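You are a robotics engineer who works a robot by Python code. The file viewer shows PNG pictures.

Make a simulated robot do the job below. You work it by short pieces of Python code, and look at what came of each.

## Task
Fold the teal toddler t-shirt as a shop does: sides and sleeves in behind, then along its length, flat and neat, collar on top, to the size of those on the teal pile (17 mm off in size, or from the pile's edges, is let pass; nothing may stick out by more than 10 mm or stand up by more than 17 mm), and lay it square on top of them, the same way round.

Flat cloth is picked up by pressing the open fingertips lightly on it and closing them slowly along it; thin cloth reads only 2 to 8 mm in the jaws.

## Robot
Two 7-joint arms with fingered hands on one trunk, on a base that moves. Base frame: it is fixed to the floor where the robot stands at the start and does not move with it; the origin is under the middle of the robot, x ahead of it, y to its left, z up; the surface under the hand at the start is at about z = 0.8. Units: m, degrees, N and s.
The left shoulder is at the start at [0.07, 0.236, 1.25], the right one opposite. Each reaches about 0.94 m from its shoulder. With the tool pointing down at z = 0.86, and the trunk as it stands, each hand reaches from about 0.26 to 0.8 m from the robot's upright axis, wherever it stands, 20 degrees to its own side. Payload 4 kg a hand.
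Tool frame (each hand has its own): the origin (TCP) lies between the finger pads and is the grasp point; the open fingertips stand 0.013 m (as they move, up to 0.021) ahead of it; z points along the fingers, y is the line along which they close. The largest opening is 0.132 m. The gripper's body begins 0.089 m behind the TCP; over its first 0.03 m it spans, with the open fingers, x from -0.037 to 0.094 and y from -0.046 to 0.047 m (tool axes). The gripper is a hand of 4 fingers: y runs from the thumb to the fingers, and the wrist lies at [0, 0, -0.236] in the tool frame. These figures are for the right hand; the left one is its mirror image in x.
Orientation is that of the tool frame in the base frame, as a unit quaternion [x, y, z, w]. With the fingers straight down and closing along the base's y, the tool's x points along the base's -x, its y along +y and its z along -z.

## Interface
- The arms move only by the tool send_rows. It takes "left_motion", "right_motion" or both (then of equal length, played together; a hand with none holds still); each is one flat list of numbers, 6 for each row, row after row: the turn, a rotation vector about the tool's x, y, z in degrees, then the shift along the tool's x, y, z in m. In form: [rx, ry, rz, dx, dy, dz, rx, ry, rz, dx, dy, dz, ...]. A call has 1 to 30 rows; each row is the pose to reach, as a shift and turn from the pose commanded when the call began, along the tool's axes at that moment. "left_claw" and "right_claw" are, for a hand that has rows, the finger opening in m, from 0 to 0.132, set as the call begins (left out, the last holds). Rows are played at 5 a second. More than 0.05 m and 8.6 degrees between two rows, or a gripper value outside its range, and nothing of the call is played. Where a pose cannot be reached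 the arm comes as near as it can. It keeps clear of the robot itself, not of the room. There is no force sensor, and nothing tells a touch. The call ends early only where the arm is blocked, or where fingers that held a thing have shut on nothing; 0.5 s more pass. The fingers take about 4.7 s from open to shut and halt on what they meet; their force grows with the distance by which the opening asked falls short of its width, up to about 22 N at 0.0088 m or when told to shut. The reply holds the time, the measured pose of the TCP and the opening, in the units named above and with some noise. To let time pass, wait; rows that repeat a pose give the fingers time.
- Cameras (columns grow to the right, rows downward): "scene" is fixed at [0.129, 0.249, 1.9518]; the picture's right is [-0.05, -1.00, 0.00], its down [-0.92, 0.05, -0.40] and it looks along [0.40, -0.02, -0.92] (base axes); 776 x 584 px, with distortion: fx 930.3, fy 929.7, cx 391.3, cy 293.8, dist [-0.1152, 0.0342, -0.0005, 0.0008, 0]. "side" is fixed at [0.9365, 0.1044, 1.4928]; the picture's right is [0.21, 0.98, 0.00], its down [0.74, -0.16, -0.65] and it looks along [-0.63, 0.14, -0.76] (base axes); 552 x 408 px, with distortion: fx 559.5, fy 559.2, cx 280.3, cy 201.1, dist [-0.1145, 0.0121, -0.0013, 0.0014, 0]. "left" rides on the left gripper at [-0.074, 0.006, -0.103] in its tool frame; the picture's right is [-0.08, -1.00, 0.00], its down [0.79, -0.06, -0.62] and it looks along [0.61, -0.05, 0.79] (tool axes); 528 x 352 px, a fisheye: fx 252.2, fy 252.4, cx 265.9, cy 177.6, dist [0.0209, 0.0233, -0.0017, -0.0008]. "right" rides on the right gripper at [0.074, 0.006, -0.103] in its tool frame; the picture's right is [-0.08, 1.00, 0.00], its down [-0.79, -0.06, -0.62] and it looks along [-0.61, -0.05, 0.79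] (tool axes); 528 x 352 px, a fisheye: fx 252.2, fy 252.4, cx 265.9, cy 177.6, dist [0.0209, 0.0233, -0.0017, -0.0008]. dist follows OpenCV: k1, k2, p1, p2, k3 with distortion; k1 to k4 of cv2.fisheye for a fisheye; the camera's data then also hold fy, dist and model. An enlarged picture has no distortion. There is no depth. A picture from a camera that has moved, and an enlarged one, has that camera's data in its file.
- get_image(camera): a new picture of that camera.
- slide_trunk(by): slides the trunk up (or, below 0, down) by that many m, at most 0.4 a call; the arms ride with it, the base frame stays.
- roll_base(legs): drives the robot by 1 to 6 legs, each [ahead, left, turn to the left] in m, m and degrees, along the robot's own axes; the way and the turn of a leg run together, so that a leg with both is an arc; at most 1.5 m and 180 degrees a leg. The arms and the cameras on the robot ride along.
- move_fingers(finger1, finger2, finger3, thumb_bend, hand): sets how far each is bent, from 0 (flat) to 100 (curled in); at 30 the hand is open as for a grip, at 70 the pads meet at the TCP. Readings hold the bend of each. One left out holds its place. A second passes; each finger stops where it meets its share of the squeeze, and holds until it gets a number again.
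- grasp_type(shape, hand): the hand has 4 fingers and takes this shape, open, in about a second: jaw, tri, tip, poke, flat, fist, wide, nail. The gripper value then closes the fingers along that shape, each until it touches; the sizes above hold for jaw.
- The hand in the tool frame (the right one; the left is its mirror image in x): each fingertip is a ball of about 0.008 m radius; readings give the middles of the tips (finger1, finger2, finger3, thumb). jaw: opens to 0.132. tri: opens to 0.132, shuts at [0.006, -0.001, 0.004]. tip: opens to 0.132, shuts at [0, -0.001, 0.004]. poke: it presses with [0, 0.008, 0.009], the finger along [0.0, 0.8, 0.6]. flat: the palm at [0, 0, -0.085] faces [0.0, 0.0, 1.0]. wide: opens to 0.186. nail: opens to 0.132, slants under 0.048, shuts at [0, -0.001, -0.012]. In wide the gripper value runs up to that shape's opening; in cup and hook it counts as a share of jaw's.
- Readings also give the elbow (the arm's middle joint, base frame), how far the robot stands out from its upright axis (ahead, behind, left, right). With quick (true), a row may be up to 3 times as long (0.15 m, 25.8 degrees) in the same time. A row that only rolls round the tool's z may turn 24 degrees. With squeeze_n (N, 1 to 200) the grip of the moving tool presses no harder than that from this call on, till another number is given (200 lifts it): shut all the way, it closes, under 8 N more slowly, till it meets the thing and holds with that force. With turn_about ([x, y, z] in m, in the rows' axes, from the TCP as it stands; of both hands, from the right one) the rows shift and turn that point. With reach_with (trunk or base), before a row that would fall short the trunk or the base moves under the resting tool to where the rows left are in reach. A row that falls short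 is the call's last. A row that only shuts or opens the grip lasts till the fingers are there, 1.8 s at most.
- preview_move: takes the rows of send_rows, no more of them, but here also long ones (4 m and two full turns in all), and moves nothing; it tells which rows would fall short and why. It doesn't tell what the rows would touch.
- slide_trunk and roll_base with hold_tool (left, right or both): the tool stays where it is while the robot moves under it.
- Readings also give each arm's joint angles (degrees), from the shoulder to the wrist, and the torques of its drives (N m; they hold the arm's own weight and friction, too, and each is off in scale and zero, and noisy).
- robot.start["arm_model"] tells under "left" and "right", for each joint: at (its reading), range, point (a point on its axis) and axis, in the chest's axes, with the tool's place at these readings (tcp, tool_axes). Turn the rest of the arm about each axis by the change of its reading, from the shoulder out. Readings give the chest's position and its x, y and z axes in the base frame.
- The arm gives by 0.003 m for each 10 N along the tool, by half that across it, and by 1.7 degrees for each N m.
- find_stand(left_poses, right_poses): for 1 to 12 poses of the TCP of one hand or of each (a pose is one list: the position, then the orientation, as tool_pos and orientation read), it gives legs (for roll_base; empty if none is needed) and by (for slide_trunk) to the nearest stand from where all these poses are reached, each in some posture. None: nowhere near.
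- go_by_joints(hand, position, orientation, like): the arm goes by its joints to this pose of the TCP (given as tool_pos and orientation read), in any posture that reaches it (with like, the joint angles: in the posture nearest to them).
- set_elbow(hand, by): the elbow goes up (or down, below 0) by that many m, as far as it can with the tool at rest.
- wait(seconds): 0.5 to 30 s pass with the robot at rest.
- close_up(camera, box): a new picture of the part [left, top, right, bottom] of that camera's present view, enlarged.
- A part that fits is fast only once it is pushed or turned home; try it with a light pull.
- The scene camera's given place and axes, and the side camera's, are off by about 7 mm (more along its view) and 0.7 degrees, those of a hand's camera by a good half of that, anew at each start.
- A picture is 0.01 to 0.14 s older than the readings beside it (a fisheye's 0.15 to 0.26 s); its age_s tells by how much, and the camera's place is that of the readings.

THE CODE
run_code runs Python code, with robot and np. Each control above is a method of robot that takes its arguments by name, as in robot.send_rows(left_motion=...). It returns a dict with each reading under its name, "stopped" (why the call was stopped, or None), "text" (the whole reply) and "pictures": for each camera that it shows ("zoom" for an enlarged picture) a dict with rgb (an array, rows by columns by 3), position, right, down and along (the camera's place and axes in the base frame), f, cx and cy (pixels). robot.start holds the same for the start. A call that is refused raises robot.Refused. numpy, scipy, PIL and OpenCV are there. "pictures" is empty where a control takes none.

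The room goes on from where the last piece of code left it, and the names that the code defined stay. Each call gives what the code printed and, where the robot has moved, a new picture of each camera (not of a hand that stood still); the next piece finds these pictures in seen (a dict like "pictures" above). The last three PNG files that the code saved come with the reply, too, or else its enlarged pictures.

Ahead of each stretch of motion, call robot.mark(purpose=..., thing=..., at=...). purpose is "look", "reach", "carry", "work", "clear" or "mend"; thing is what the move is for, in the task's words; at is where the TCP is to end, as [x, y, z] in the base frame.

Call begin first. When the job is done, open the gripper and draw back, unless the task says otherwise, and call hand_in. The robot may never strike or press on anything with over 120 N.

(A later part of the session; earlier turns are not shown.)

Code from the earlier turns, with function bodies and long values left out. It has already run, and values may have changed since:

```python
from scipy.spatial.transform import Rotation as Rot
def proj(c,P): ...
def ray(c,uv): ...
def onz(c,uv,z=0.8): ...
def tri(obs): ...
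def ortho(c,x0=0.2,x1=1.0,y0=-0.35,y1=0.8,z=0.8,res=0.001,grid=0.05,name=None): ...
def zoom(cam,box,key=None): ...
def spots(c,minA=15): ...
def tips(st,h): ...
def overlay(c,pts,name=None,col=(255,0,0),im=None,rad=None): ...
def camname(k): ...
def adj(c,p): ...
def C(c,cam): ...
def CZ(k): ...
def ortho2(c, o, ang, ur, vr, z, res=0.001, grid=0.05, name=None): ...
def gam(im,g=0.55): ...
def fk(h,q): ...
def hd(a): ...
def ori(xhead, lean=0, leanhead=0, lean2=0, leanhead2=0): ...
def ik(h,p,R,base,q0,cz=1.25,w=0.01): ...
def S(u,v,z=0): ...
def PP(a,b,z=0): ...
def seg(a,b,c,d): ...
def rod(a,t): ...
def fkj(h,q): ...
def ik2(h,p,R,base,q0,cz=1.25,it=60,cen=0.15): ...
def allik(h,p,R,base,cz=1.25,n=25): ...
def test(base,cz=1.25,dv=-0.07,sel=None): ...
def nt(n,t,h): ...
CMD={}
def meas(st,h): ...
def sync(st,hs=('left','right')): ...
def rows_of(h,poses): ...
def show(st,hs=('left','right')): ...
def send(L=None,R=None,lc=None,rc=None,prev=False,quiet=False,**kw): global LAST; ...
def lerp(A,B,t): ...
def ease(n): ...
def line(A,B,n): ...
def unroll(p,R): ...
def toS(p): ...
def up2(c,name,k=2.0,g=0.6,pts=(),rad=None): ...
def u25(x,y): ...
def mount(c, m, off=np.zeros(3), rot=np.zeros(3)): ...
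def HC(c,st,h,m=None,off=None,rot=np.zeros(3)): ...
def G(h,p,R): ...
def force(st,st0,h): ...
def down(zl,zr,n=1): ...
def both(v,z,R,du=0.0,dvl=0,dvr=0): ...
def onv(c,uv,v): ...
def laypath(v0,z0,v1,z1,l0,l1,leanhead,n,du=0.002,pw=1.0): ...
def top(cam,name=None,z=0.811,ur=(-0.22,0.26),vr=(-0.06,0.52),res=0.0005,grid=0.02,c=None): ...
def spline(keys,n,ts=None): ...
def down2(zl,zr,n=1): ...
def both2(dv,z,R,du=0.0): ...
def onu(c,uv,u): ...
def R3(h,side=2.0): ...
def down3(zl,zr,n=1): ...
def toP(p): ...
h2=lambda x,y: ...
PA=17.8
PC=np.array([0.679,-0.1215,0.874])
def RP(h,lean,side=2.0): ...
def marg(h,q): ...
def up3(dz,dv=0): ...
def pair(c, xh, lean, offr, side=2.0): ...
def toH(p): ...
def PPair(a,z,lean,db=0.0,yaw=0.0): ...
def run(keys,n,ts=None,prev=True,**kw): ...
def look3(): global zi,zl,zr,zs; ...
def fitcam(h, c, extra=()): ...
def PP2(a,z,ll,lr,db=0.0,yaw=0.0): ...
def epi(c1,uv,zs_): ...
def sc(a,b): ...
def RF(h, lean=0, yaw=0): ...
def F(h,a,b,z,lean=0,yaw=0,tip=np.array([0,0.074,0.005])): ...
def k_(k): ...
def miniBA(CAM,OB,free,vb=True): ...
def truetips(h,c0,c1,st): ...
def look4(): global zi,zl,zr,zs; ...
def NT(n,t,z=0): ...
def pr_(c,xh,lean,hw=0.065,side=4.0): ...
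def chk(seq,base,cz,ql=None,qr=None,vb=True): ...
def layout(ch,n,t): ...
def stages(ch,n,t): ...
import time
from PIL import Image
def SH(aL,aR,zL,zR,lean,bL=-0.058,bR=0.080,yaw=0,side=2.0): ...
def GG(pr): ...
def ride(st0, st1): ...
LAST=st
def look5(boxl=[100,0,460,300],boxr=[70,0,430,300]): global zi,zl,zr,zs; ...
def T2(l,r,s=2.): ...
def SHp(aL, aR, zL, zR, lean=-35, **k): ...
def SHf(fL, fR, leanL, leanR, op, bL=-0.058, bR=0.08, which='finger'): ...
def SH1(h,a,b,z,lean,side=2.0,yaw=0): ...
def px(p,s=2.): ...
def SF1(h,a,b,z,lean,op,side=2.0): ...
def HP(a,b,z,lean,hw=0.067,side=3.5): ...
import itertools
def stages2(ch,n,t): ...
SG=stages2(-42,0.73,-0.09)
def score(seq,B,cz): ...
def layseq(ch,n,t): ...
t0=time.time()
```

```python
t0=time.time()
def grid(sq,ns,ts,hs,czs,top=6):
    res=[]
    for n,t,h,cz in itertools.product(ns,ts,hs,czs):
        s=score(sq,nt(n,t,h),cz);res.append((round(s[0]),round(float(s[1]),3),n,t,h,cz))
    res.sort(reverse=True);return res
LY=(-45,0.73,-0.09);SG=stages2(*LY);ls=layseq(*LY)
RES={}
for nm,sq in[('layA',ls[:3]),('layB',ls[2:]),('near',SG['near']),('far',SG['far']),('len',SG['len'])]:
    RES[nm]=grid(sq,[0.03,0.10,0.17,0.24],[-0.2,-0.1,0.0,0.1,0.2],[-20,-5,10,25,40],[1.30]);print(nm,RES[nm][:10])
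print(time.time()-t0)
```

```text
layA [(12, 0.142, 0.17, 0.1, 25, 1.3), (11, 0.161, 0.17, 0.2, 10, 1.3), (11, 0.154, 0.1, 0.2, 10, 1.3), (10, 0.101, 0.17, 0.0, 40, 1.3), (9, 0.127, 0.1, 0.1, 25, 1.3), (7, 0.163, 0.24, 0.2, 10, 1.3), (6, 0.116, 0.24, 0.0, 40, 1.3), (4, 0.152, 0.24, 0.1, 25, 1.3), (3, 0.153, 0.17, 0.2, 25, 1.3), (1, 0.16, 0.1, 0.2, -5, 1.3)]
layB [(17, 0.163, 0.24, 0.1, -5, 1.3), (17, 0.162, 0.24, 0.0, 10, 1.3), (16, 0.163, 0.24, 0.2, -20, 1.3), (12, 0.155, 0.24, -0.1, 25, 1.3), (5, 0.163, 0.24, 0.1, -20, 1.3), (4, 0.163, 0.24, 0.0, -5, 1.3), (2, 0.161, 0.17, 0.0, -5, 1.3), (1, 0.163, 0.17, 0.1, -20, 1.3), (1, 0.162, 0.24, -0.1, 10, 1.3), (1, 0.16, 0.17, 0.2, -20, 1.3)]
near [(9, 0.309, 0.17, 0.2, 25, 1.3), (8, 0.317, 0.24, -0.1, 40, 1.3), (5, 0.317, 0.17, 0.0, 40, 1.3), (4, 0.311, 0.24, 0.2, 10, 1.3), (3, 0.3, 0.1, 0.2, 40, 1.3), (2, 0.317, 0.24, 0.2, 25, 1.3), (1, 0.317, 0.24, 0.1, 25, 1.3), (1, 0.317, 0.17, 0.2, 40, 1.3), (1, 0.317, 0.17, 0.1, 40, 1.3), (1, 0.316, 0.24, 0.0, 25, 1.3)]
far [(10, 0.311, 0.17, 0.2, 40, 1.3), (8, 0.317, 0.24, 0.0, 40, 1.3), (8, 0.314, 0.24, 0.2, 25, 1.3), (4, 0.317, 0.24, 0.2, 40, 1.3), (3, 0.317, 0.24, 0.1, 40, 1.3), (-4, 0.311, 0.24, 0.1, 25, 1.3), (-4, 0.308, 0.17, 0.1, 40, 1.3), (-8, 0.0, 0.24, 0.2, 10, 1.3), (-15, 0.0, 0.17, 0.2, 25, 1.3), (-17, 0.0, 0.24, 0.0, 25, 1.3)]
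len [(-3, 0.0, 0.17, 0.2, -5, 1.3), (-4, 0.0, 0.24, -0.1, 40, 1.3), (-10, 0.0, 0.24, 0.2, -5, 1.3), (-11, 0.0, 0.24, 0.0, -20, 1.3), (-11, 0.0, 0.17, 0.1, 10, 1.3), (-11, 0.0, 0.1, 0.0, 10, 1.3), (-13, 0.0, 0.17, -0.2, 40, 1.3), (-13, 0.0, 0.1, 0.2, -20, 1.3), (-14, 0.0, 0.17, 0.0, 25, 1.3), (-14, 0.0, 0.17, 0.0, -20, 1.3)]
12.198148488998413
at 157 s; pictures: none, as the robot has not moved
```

```python
for nm,B,cz in[('near',nt(0.17,0.1,30),1.30),('near',nt(0.17,0.05,35),1.33),('far',nt(0.24,0.1,35),1.28),('len',nt(0.2,0.1,0),1.30)]:
    print(nm,B,cz);chk(SG[nm],B,cz)
```

```text
near (np.float64(0.131), np.float64(0.148), 30) 1.3
           [  85.    9. -126.  129.  -63.  -27.   41.] [  77.   58. -123.  139.  -63.  -36.  -32.] err 0 0 marg 5 clr 0.317
           [  95.   23. -121.  125.  -59.   -3.   22.] [ 115.   37. -128.  123.  -66.   14.  -26.] err 0 0 marg 18 clr 0.318
           [  88.   24. -122.   99.  -59.   18.   -2.] [  87.    2. -138.   49.  -73.   42.  -60.] err 0 0 marg 9 clr 0.314
near (np.float64(0.146), np.float64(0.1), 35) 1.33
           [  79.   18. -125.  125.  -62.  -30.   23.] [  71.   51. -123.  134.  -61.  -41.  -23.] err 0 0 marg 10 clr 0.317
           [  91.   25. -122.  119.  -59.   -4.    9.] [ 109.   36. -126.  121.  -65.   10.  -20.] err 0 0 marg 19 clr 0.318
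           [  85.   21. -123.   89.  -60.   20.  -12.] [  82.    0. -138.   42.  -72.   43.  -58.] err 0 0 marg 9 clr 0.315
far (np.float64(0.197), np.float64(0.169), 35) 1.28
           [  92.   22. -122.   95.  -59.   -1.   -8.] [  88.   14. -123.   59.  -60.   15.  -50.] err 0 0 marg 24 clr 0.317
           [ 102.   22. -124.  121.  -61.  -15.   15.] [ 115.   40. -124.  122.  -62.   -2.  -23.] err 0 0 marg 22 clr 0.318
           [  95.    1. -134.  129.  -70.  -40.   48.] [  76.   62. -121.  142.  -44.  -58.  -43.] err 0 0 marg 2 clr 0.317
len (np.float64(0.159), np.float64(0.157), 0) 1.3
           [  86.    4. -122.   60.  -58.   16.  -75.] [  89.   13. -121.   91.  -55.   -4.   33.] err 0 0 marg 25 clr 0.163
           [ 104.   26. -120.   98.  -59.   11.  -63.] [ 109.    2. -120.  108.  -59.    4.   58.] err 0 0 marg 25 clr 0.163
           [ 117.   50. -122.  125.  -60.    7.  -62.] [ 121.  -15. -110.  110.  -63.   13.   78.] err 0 0 marg 8 clr 0.163
           [ 107.   79. -122.  137.  -62.   -7.  -81.] [  94.  -22. -101.  104.  -83.   -6.   79.] err 0 35 marg 1 clr 0.190
           [  77.  100. -122.  129.  -30.   -9. -123.] [  60.  -22. -106.   88.  -83.  -40.   63.] err 0 81 marg 1 clr 0.258
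at 157 s; pictures: none, as the robot has not moved
```

```python
LY=(-45,0.73,-0.10);SG=stages2(*LY);ls=layseq(*LY);W=layout(*LY)
r=grid(ls[:3],[0.04,0.08,0.12,0.16],[0.05,0.10,0.15,0.2],[5,12,19,26],[1.33])
r=[x for x in r if np.hypot(x[2]-0.37,x[3]-0.38)>0.345];print(r[:10])
r=grid(ls[2:],[0.18,0.21,0.24],[-0.1,-0.05,0,0.05],[5,12,19,26],[1.33]);print(r[:10])
r=grid(SG['near'],[0.15,0.18,0.21,0.24],[-0.1,-0.05,0,0.05],[26,33,40,47],[1.33]);print(r[:10])
r=grid(SG['far'],[0.18,0.21,0.24,0.26],[-0.1,-0.05,0,0.05],[26,33,40,47],[1.33]);print(r[:10])
```

```text
[(15, 0.145, 0.16, 0.1, 26, 1.33), (11, 0.149, 0.08, 0.15, 12, 1.33), (11, 0.145, 0.12, 0.1, 19, 1.33), (11, 0.137, 0.08, 0.1, 19, 1.33), (10, 0.151, 0.16, 0.1, 19, 1.33), (10, 0.147, 0.04, 0.2, 5, 1.33), (10, 0.138, 0.16, 0.05, 26, 1.33), (10, 0.138, 0.12, 0.1, 26, 1.33), (10, 0.13, 0.12, 0.05, 26, 1.33), (9, 0.119, 0.08, 0.05, 26, 1.33)]
[(16, 0.162, 0.24, 0.05, 5, 1.33), (13, 0.163, 0.24, 0, 5, 1.33), (13, 0.161, 0.21, 0, 5, 1.33), (13, 0.16, 0.24, 0, 12, 1.33), (12, 0.162, 0.24, -0.05, 12, 1.33), (12, 0.157, 0.21, -0.05, 12, 1.33), (10, 0.159, 0.24, -0.1, 19, 1.33), (10, 0.157, 0.24, -0.05, 19, 1.33), (9, 0.152, 0.21, -0.1, 19, 1.33), (6, 0.151, 0.24, -0.1, 26, 1.33)]
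[(12, 0.317, 0.24, -0.1, 40, 1.33), (12, 0.317, 0.21, -0.1, 47, 1.33), (11, 0.317, 0.24, -0.1, 47, 1.33), (10, 0.317, 0.21, -0.05, 40, 1.33), (9, 0.317, 0.24, -0.05, 40, 1.33), (9, 0.317, 0.21, 0, 33, 1.33), (9, 0.317, 0.18, -0.05, 47, 1.33), (9, 0.315, 0.18, 0.05, 33, 1.33), (9, 0.315, 0.15, 0.05, 40, 1.33), (8, 0.317, 0.24, -0.05, 33, 1.33)]
[(13, 0.317, 0.26, -0.05, 47, 1.33), (12, 0.317, 0.26, 0, 40, 1.33), (11, 0.317, 0.26, 0.05, 33, 1.33), (10, 0.317, 0.24, 0, 47, 1.33), (9, 0.317, 0.26, 0, 47, 1.33), (9, 0.317, 0.24, 0.05, 40, 1.33), (9, 0.317, 0.21, 0.05, 47, 1.33), (8, 0.317, 0.26, 0.05, 40, 1.33), (8, 0.317, 0.21, 0, 47, 1.33), (6, 0.317, 0.24, 0.05, 47, 1.33)]
at 157 s; pictures: none, as the robot has not moved
```

```python
def leg_to(st,B):
    x,y,h=st['robot x, y, heading'];dh=np.radians((B[2]-h+180)%360-180);d=Rot.from_euler('z',-h,degrees=True).apply([B[0]-x,B[1]-y,0])[:2]
    M=np.eye(2) if abs(dh)<1e-6 else np.array([[np.sin(dh),np.cos(dh)-1],[1-np.cos(dh),np.sin(dh)]])/dh
    l=np.linalg.solve(M,d);return [float(l[0]),float(l[1]),float(np.degrees(dh))]
X1=nt(0.12,0.10,19);lg=leg_to(LAST,X1);print(X1,lg)
robot.mark(purpose='mend',thing='teal t-shirt',at=[float(x) for x in ls[0][1][0][0]])
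s0=LAST;st=robot.roll_base(legs=[lg]);LAST=st;print(st['stopped'],st['robot x, y, heading']);ride(s0,st)
zs=C(zoom('scene',[500,110,776,370]),'scene');ortho2(zs,PC,PA,(-0.15,0.17),(-0.15,0.15),0.870,res=0.0004,grid=0.02,name='c.png')
```

```text
(np.float64(0.083), np.float64(0.132), 19) [0.08803559414066027, 0.38675930975289863, 1.3000000000000114]
None [0.08, 0.1209, 19.0]
left cmd-meas [-4.5 -5.4  1. ] [ 0.18  0.12 -0.16]
right cmd-meas [-3.4 -6.7  1.1] [-0.16  0.19 -0.44]
at 162 s; pictures: scene, right, left, side, c.png
```

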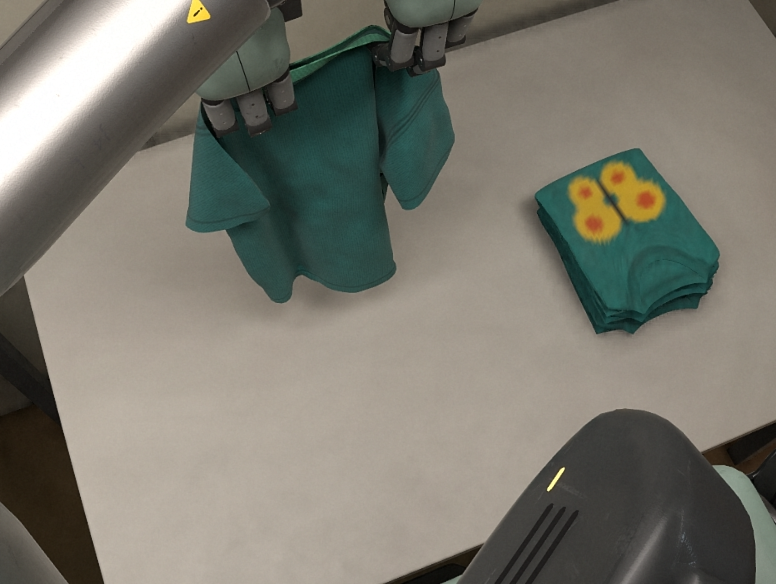

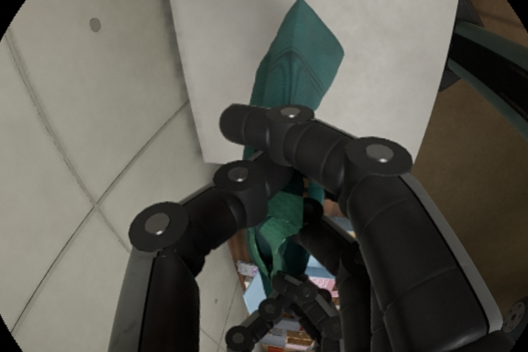

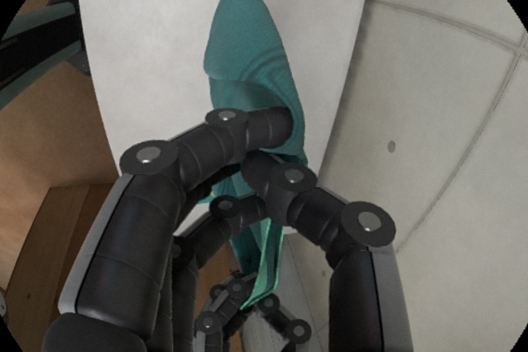

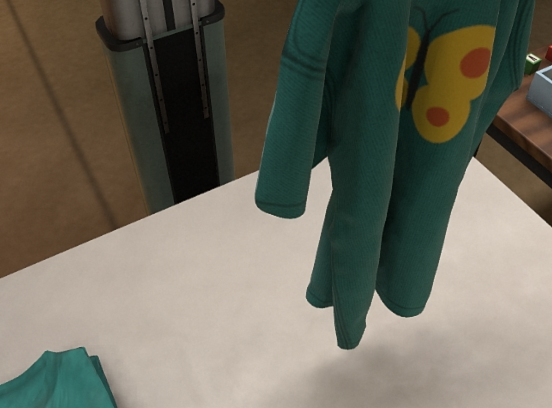

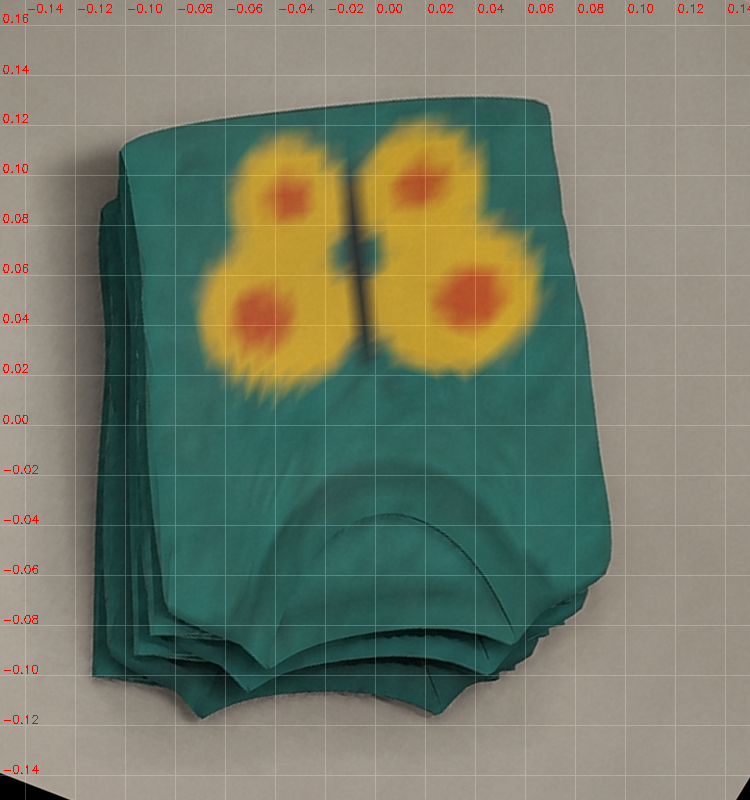

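```python
sync(LAST)
def LP(u,z,l,v=0,dy=0,hw=0.067): return GG(pr_(W(u,v,z),LY[0]-90+dy,l,hw,3.5))
keys=[LP(0.02,0.51,-6,v=0.04,dy=22),LP(-0.025,0.455,0),LP(0.03,0.395,2),LP(0.12,0.32,4),LP(0.225,0.215,6)]
print(np.round(CMD['left'][0],3),[np.round(k[0][0],3) for k in keys])
robot.mark(purpose='mend',thing='teal t-shirt',at=[float(x) for x in keys[-1][0][0]])
st=run(keys,30)
```

```text
[0.581 0.332 1.345] [array([0.475, 0.523, 1.315]), array([0.436, 0.512, 1.26 ]), array([0.475, 0.473, 1.2  ]), array([0.539, 0.409, 1.125]), array([0.613, 0.335, 1.02 ])]
right hand would fall short: row 14, 15 (row 14: the arm would meet the robot's body; short by 0.017 m and 4.0 degrees; another posture of the arm reaches the last pose; with reach_with the robot looks for a place from which the rows are in reach)
left fingertips at the last pose, as now bent (base frame): [[0.632, 0.348, 1.017], [0.602, 0.345, 1.014], [0.599, 0.316, 1.02], [0.614, 0.334, 1.02]]
right fingertips at the last pose, as now bent (base frame): [[0.516, 0.218, 1.021], [0.515, 0.252, 1.017], [0.545, 0.254, 1.024], [0.525, 0.242, 1.022]]
at 164 s; pictures: scene, side
```

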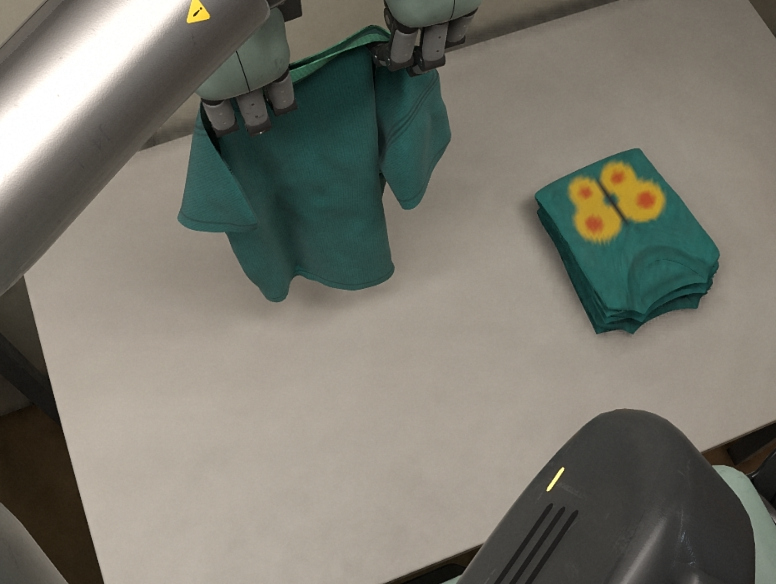

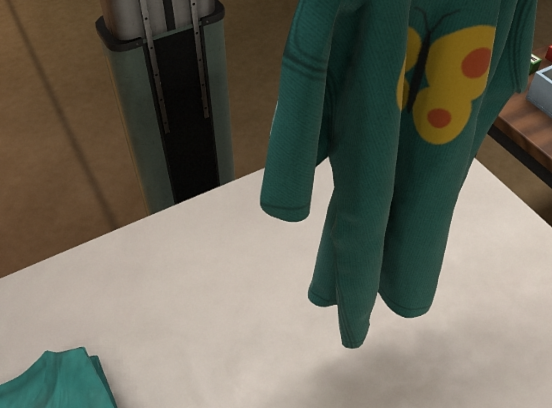

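```python
def pv(keys,n,ts=None):
    L=spline([CMD['left']]+[k[0] for k in keys],n,ts);R=spline([CMD['right']]+[k[1] for k in keys],n,ts)
    o=robot.preview_move(left_motion=rows_of('left',L),right_motion=rows_of('right',R));return o['text'].split('\n')[0:2]
for u0,v0,dy0 in[(0.0,0.0,5),(-0.01,0.025,5),(0.0,0.02,8)]:
    keys=[LP(u0+0.04,0.51,-4,v=0.04+v0,dy=25),LP(u0,0.455,2,v=v0,dy=dy0),LP(u0+0.05,0.395,3,v=v0*.7,dy=dy0*.5),LP(0.135,0.32,4,v=v0*.3),LP(0.235,0.215,6)]
    print(u0,v0,dy0,pv(keys,30)[0])
```

```text
0.0 0.0 5 left hand would fall short: row 15 (row 15: the arm would meet the other arm; short by 0.01 m and 2.0 degrees; another posture of the arm reaches the last pose; with reach_with the robot looks for a place from which the rows are in reach)
-0.01 0.025 5 right hand would fall short: row 13, 14 (row 13: the arm would meet the robot's body; short by 0.019 m and 4.0 degrees; another posture of the arm reaches the last pose; with reach_with the robot looks for a place from which the rows are in reach)
0.0 0.02 8 left hand would fall short: row 15 (row 15: the arm would meet the other arm; short by 0.012 m and 3.0 degrees; another posture of the arm reaches the last pose; with reach_with the robot looks for a place from which the rows are in reach)
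at 165 s; pictures: scene, side
```

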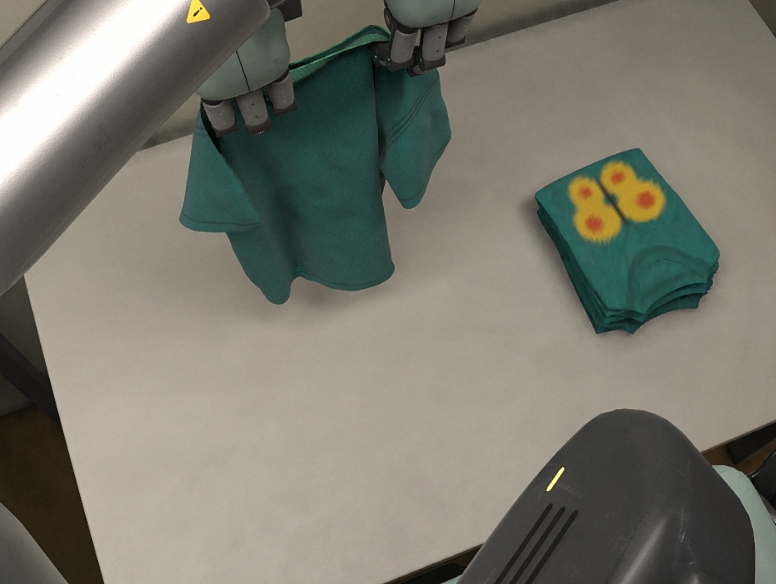

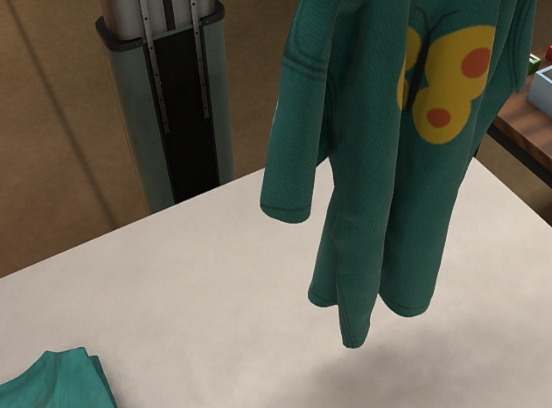

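```python
def LP(u,z,l,v=0,dy=0,hw=0.067,side=3.5): return GG(pr_(W(u,v,z),LY[0]-90+dy,l,hw,side))
for u0,v0,dy0,sd in[(0.005,0.02,12,6),(0.01,0.02,10,7),(0.02,0.02,8,6),(0.0,0.03,18,6)]:
    keys=[LP(u0+0.04,0.51,-4,v=0.04+v0,dy=28,side=5),LP(u0,0.455,2,v=v0,dy=dy0,side=sd),LP(u0+0.05,0.395,3,v=v0*.7,dy=dy0*.5,side=sd),LP(0.14,0.32,4,v=v0*.3,side=sd),LP(0.24,0.215,6,side=5)]
    t=pv(keys,30)[0];print(u0,v0,dy0,t)
    if 'every row' in t: break
```

```text
0.005 0.02 12 every row is in reach
at 165 s; pictures: scene, side
```

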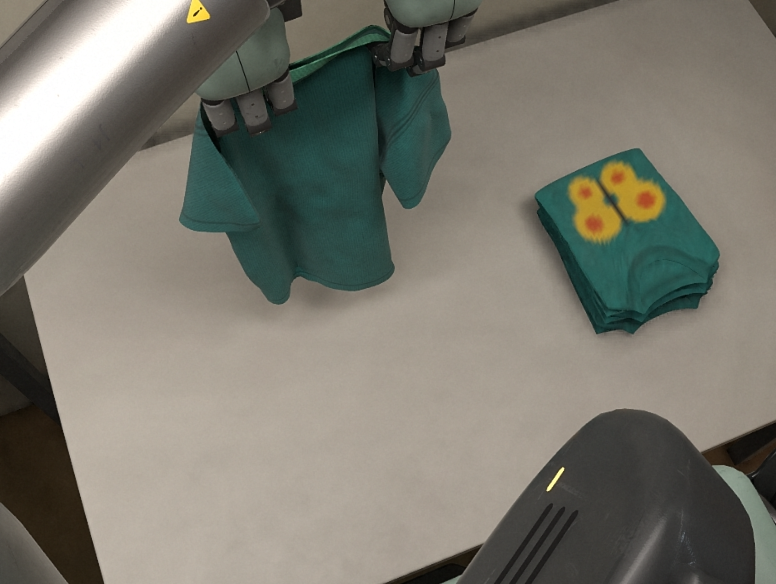

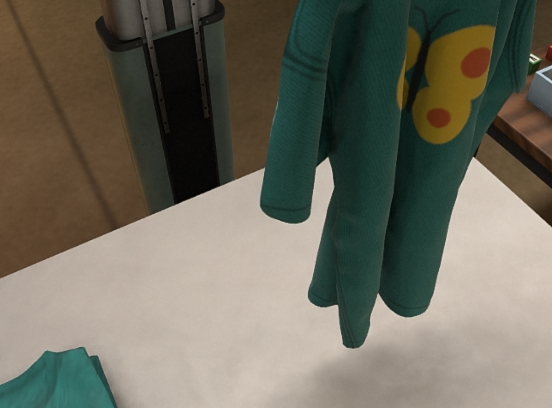

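```python
robot.mark(purpose='mend',thing='teal t-shirt',at=[float(x) for x in keys[-1][0][0]])
st=run(keys,30,prev=False)
```

```text
t 171.1 stopped None
left [0.624  0.3232 1.0202] err mm [ 0.2 -1.3  0.4] deg [ 0.2 -0.2  0.1] open 0.0 q [110.8, -5.0, -130.3, 68.7, -62.8, 39.5, -81.1] 
    tq [18.7, 3.72, 3.97, -5.11, -0.1, -0.33, -0.04] bend [76.0, 65.0, 75.0, 74.0] tipz [ 0.0002  0.008   0.0013 -0.0001]
right [0.5346 0.231  1.023 ] err mm [ 0.1 -1.6 -0.2] deg [ 0.  -0.1  0.2] open 0.0 q [112.5, 22.4, -116.8, 114.9, -57.7, 9.4, 65.8] 
    tq [17.81, 1.85, 7.39, -0.43, 0.41, 0.16, -0.02] bend [78.0, 65.0, 76.0, 70.0] tipz [-0.0008  0.0067  0.0011  0.0009]
at 172 s; pictures: scene, right, left, side
```

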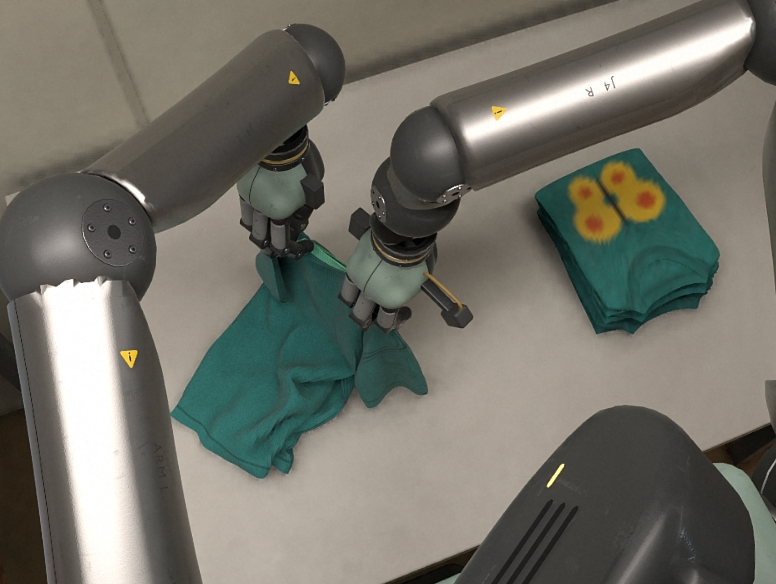

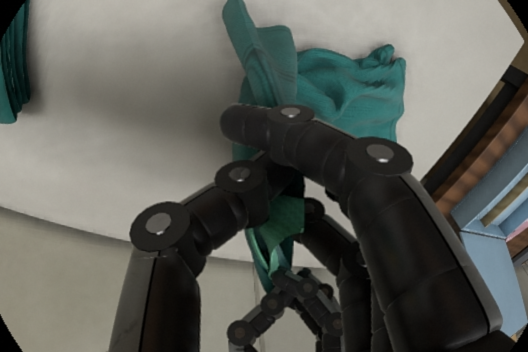

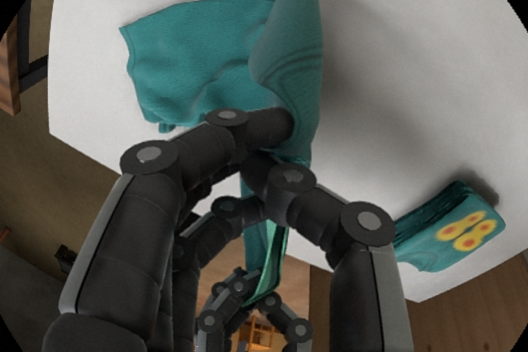

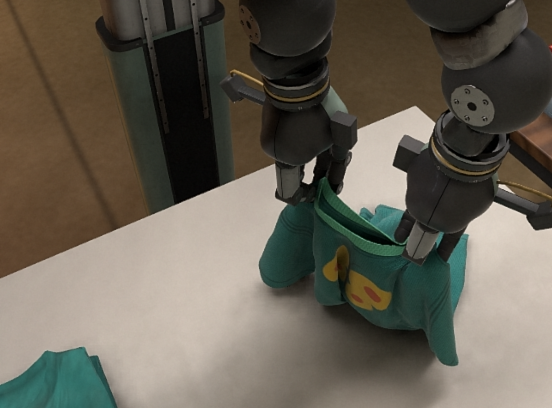

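```python
zs=C(zoom('scene',[150,260,440,490]),'scene');Image.fromarray(gam(zs['rgb'])).resize((1164,876),Image.LANCZOS).save('a.png')
O0=W(0,0)
ortho2(zs,O0,LY[0],(-0.06,0.36),(-0.24,0.24),0.812,res=0.0005,grid=0.05,name='c.png')
zr=HC(zoom('right',[270,20,420,160]),LAST,'right');zl=HC(zoom('left',[100,0,280,150]),LAST,'left')
Image.fromarray(np.hstack([gam(zr['rgb']),gam(zl['rgb'])])).resize((1584,792),Image.LANCZOS).save('b.png')
```

```text
at 174 s; pictures: a.png, c.png, b.png
```

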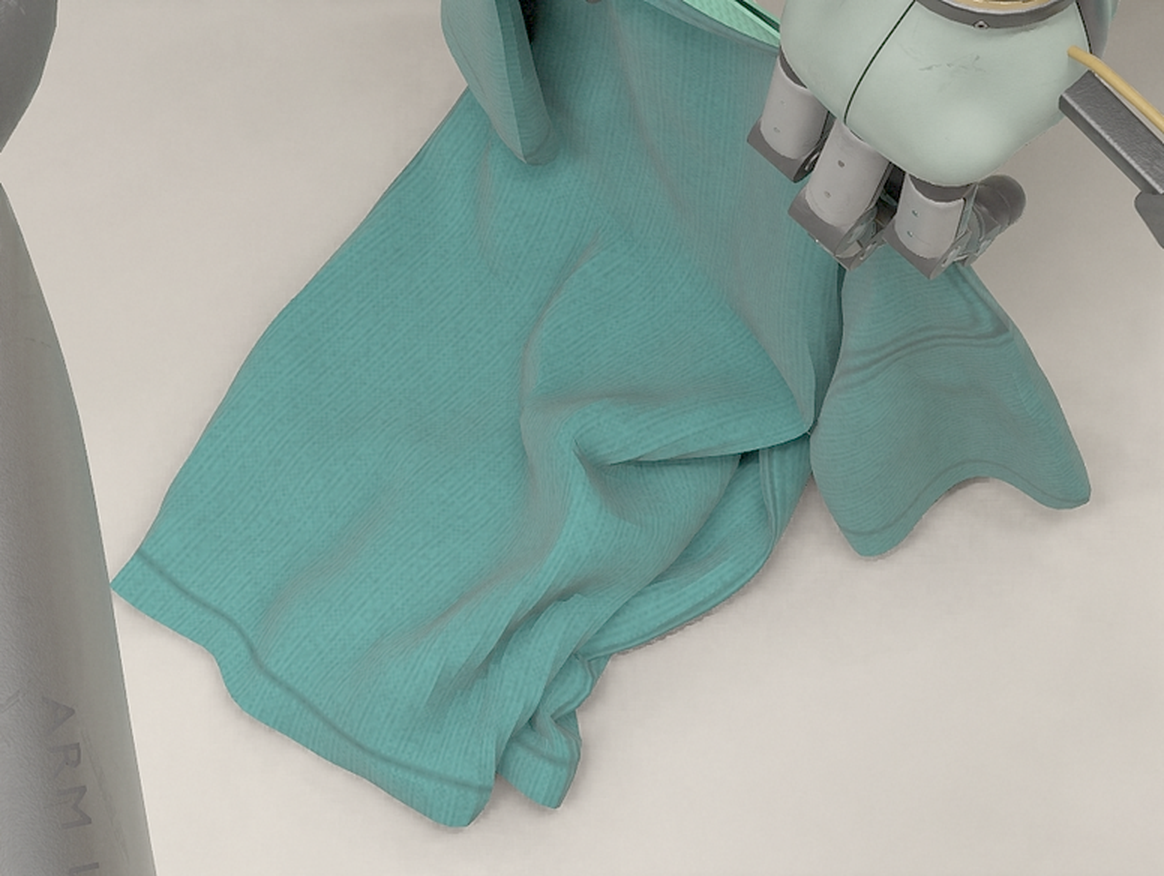

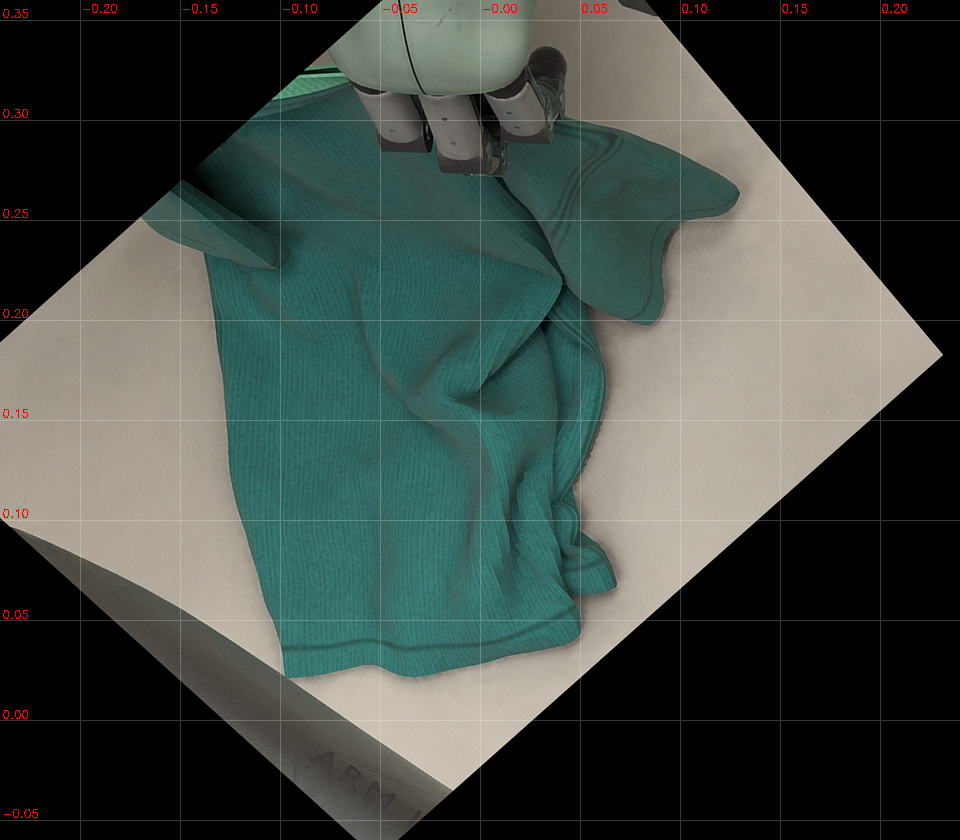

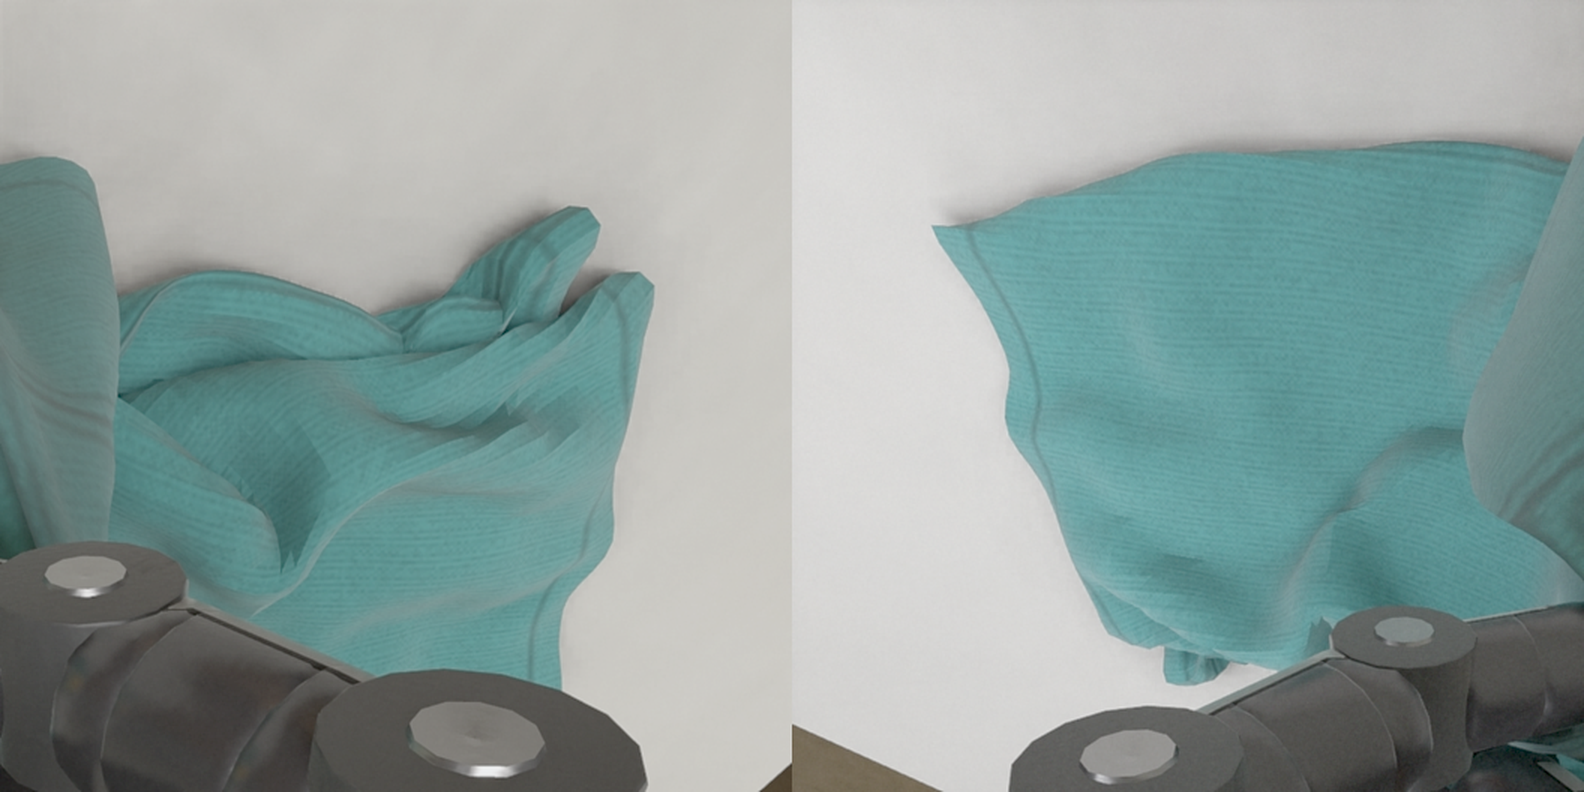

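```python
def lay2seq(ch,n,t,l0=12,l1=0):
    W=layout(ch,n,t)
    return [('',pr_(W(u,0,z),ch-90,l,0.16,2)) for u,z,l in[(-0.02,0.42,l0),(0.10,0.30,(3*l0+l1)/4),(0.2,0.2,(l0+l1)/2),(0.3,0.1,(l0+3*l1)/4),(0.39,0.012,l1)]]
t0=time.time()
for LYx in[(-45,0.73,-0.10),(-30,0.77,-0.06),(-15,0.82,-0.02),(0,0.84,0.04)]:
    Wx=layout(*LYx);toN=lambda p:np.round([p@hd(18),p@hd(108)],2)
    print(LYx,'hem',toN(Wx(0,-0.166)),toN(Wx(0,0.166)),'sleeves',toN(Wx(0.338,-0.26)),toN(Wx(0.338,0.26)))
    r=grid(lay2seq(*LYx),[0.03,0.09,0.15,0.21],[0.05,0.13,0.21,0.29],[-25,-15,-5,5,15],[1.28])
    r=[x for x in r if np.hypot(x[2]-0.37,x[3]-0.38)>0.33];print('  lay2',r[:5])
    S_=stages2(*LYx)
    for nm in('near','far'):
        r=grid(S_[nm],[0.14,0.20,0.26],[-0.3,-0.2,-0.1,0,0.1],[30,42,54,66],[1.28]);print('  ',nm,r[:4])
print(time.time()-t0)
```

```text
(-45, 0.73, -0.1) hem [0.38 0.22] [0.67 0.37] sleeves [ 0.45 -0.12] [0.91 0.12]
  lay2 [(-8, 0.0, 0.09, 0.13, 15, 1.28), (-13, 0.0, 0.03, 0.29, 5, 1.28), (-17, 0.0, 0.03, 0.21, 15, 1.28), (-17, 0.0, 0.03, 0.21, 5, 1.28), (-19, 0.0, 0.03, 0.29, 15, 1.28)]
   near [(12, 0.317, 0.26, -0.2, 54, 1.28), (7, 0.317, 0.2, -0.1, 42, 1.28), (6, 0.317, 0.26, -0.2, 66, 1.28), (5, 0.317, 0.14, -0.1, 54, 1.28)]
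   far [(7, 0.317, 0.26, -0.1, 54, 1.28), (3, 0.317, 0.26, 0, 42, 1.28), (3, 0.317, 0.2, 0.1, 42, 1.28), (2, 0.317, 0.26, 0.1, 30, 1.28)]
(-30, 0.77, -0.06) hem [0.35 0.16] [0.59 0.38] sleeves [ 0.5  -0.15] [0.89 0.2 ]
  lay2 [(-6, 0.0, 0.03, 0.29, -5, 1.28), (-6, 0.0, 0.03, 0.21, 5, 1.28), (-8, 0.0, 0.03, 0.13, 15, 1.28), (-20, 0.0, 0.03, 0.29, 5, 1.28), (-21, 0.0, 0.09, 0.13, 15, 1.28)]
   near [(8, 0.309, 0.14, 0.1, 42, 1.28), (5, 0.317, 0.2, -0.2, 66, 1.28), (5, 0.313, 0.2, 0.1, 30, 1.28), (2, 0.317, 0.26, -0.2, 66, 1.28)]
   far [(8, 0.313, 0.2, 0.1, 42, 1.28), (6, 0.316, 0.2, -0.1, 66, 1.28), (6, 0.308, 0.14, 0.1, 54, 1.28), (5, 0.317, 0.26, 0, 42, 1.28)]
(-15, 0.82, -0.02) hem [0.35 0.08] [0.53 0.36] sleeves [ 0.59 -0.18] [0.87 0.26]
  lay2 [(-16, 0.0, 0.09, 0.13, 5, 1.28), (-19, 0.0, 0.03, 0.29, -15, 1.28), (-20, 0.0, 0.03, 0.05, 15, 1.28), (-21, 0.0, 0.09, 0.05, 15, 1.28), (-21, 0.0, 0.03, 0.21, -5, 1.28)]
   near [(7, 0.294, 0.14, 0, 54, 1.28), (5, 0.315, 0.2, 0, 54, 1.28), (5, 0.299, 0.2, 0, 42, 1.28), (4, 0.29, 0.2, 0.1, 30, 1.28)]
   far [(5, 0.316, 0.26, 0, 54, 1.28), (5, 0.316, 0.26, -0.1, 66, 1.28), (4, 0.315, 0.2, 0, 66, 1.28), (4, 0.3, 0.2, 0, 54, 1.28)]
(0, 0.84, 0.04) hem [0.36 0.02] [0.47 0.34] sleeves [ 0.66 -0.17] [0.82 0.32]
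  lay2 [(-3, 0.0, 0.03, 0.05, 15, 1.28), (-8, 0.336, 0.15, 0.13, 15, 1.28), (-8, 0.0, 0.03, 0.21, -5, 1.28), (-10, 0.0, 0.09, 0.13, 5, 1.28), (-15, 0.0, 0.03, 0.13, 15, 1.28)]
   near [(9, 0.304, 0.2, -0.1, 66, 1.28), (5, 0.302, 0.26, -0.1, 54, 1.28), (3, 0.316, 0.26, -0.1, 66, 1.28), (1, 0.316, 0.26, 0, 54, 1.28)]
   far [(4, 0.304, 0.26, -0.1, 66, 1.28), (1, 0.31, 0.26, 0, 54, 1.28), (1, 0.285, 0.26, 0, 42, 1.28), (0, 0.282, 0.2, 0, 54, 1.28)]
22.41896963119507
at 174 s; pictures: none, as the robot has not moved
```

```python
l2=lay2seq(*LY,l0=5,l1=5)
print(grid(l2[2:],[0.17,0.20,0.23],[-0.08,-0.02,0.04,0.1],[-5,3,10,18],[1.33])[:6])
r=grid(l2[:3],[0.02,0.06,0.10,0.14],[0.05,0.10,0.15,0.2],[5,12,19,26],[1.33]);print([x for x in r if np.hypot(x[2]-0.37,x[3]-0.38)>0.345][:6])
print(grid(ls[2:],[0.17,0.20,0.23],[-0.08,-0.02,0.04,0.1],[-5,3,10,18],[1.33])[:6])
```

```text
[(15, 0.327, 0.23, 0.04, 3, 1.33), (13, 0.333, 0.23, 0.1, -5, 1.33), (12, 0.318, 0.23, -0.02, 10, 1.33), (11, 0.328, 0.2, 0.04, -5, 1.33), (10, 0.334, 0.23, 0.04, -5, 1.33), (9, 0.317, 0.2, -0.02, 3, 1.33)]
[(7, 0.266, 0.14, 0.1, 19, 1.33), (6, 0.278, 0.1, 0.15, 12, 1.33), (6, 0.227, 0.14, 0.05, 26, 1.33), (5, 0.246, 0.14, 0.05, 19, 1.33), (5, 0.243, 0.1, 0.1, 19, 1.33), (4, 0.248, 0.14, 0.1, 26, 1.33)]
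[(18, 0.163, 0.23, 0.1, -5, 1.33), (18, 0.162, 0.23, 0.04, 3, 1.33), (15, 0.161, 0.23, -0.02, 10, 1.33), (13, 0.157, 0.23, -0.08, 18, 1.33), (10, 0.163, 0.23, 0.04, -5, 1.33), (10, 0.162, 0.2, 0.04, -5, 1.33)]
at 174 s; pictures: none, as the robot has not moved
```

```python
X2=nt(0.225,0.03,4);lg=leg_to(LAST,X2);print(lg)
robot.mark(purpose='mend',thing='teal t-shirt',at=[float(x) for x in LP(0.445,0.02,10)[0][0]])
st=robot.roll_base(legs=[lg],hold_tool='both');LAST=st;show(st);print(st['robot x, y, heading'])
sync(st)
keys=[LP(0.35,0.125,8,side=4),LP(0.44,0.05,10),LP(0.455,0.022,12)]
print(pv(keys,14))
```

```text
[0.11830249351672889, -0.04730024640748966, -14.999999999999998]
t 177.7 stopped None
left [0.624  0.3224 1.0201] err mm [ 0.2 -2.1  0.3] deg [ 0.1 -0.1 -0.5] open 0.0 q [119.4, 34.0, -128.3, 118.4, -63.6, 18.8, -60.7] 
    tq [13.27, -2.76, 5.38, -2.79, -0.26, 0.08, -0.12] bend [76.0, 65.0, 75.0, 74.0] tipz [ 0.0002  0.008   0.0013 -0.0001]
right [0.5344 0.2312 1.0234] err mm [-0.1 -1.4  0.2] deg [-0.  -0.2 -0.4] open 0.0 q [110.7, -2.5, -106.5, 116.1, -58.6, 7.3, 78.8] 
    tq [14.69, 4.62, 7.36, -1.04, 0.59, 0.21, -0.02] bend [78.0, 65.0, 76.0, 70.0] tipz [-0.0008  0.0067  0.0011  0.0009]
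[0.2073, 0.0984, 4.1]
['every row is in reach', 'left fingertips at the last pose, as now bent (base frame): [[0.795, 0.185, 0.824], [0.764, 0.183, 0.822], [0.763, 0.152, 0.826], [0.775, 0.172, 0.827]]']
at 178 s; pictures: scene, side
```

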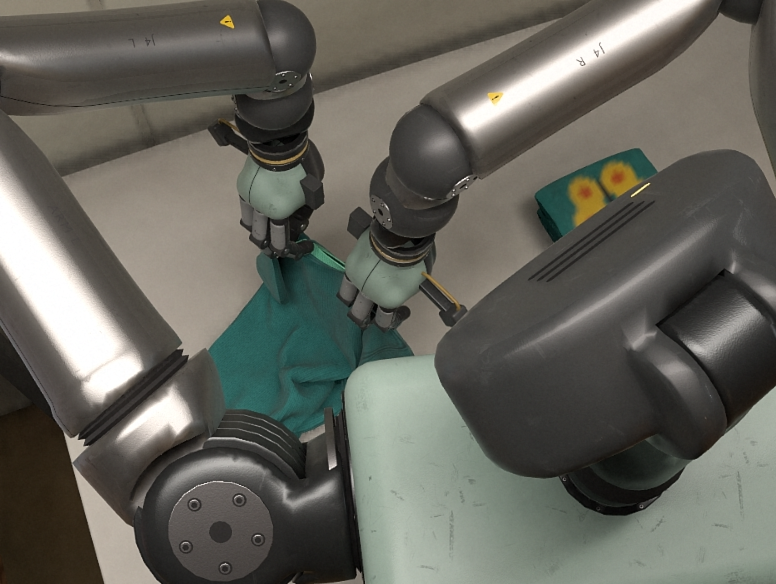

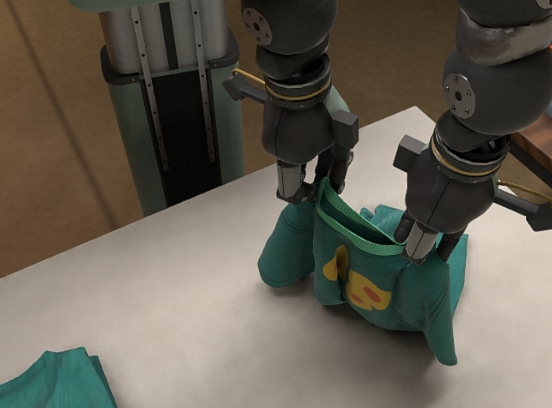

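```python
st=run(keys,14,prev=False)
zi=C(zoom('side',[100,150,552,408]),'side');Image.fromarray(gam(zi['rgb'])).resize((1104,816),Image.LANCZOS).save('a.png')
```

```text
t 182.0 stopped None
left [0.7767 0.1712 0.8266] err mm [ 0.9 -1.2 -0.2] deg [ 0.  -0.   0.1] open 0.0 q [80.8, -14.2, -134.2, 35.2, -68.1, 32.0, -83.4] 
    tq [18.78, -0.89, 2.28, -4.29, -0.44, -0.42, -0.02] bend [76.0, 65.0, 75.0, 74.0] tipz [ 0.0002  0.008   0.0013 -0.0001]
right [0.6865 0.0791 0.8297] err mm [-0.  -1.5 -0.5] deg [-0.2  0.3  0.1] open 0.0 q [90.2, 17.7, -127.9, 92.6, -42.9, 6.5, 34.0] 
    tq [19.44, 0.99, 6.77, 1.1, 0.31, 0.4, 0.01] bend [78.0, 65.0, 76.0, 70.0] tipz [-0.0008  0.0067  0.0011  0.0009]
at 182 s; pictures: scene, right, left, side, a.png
```

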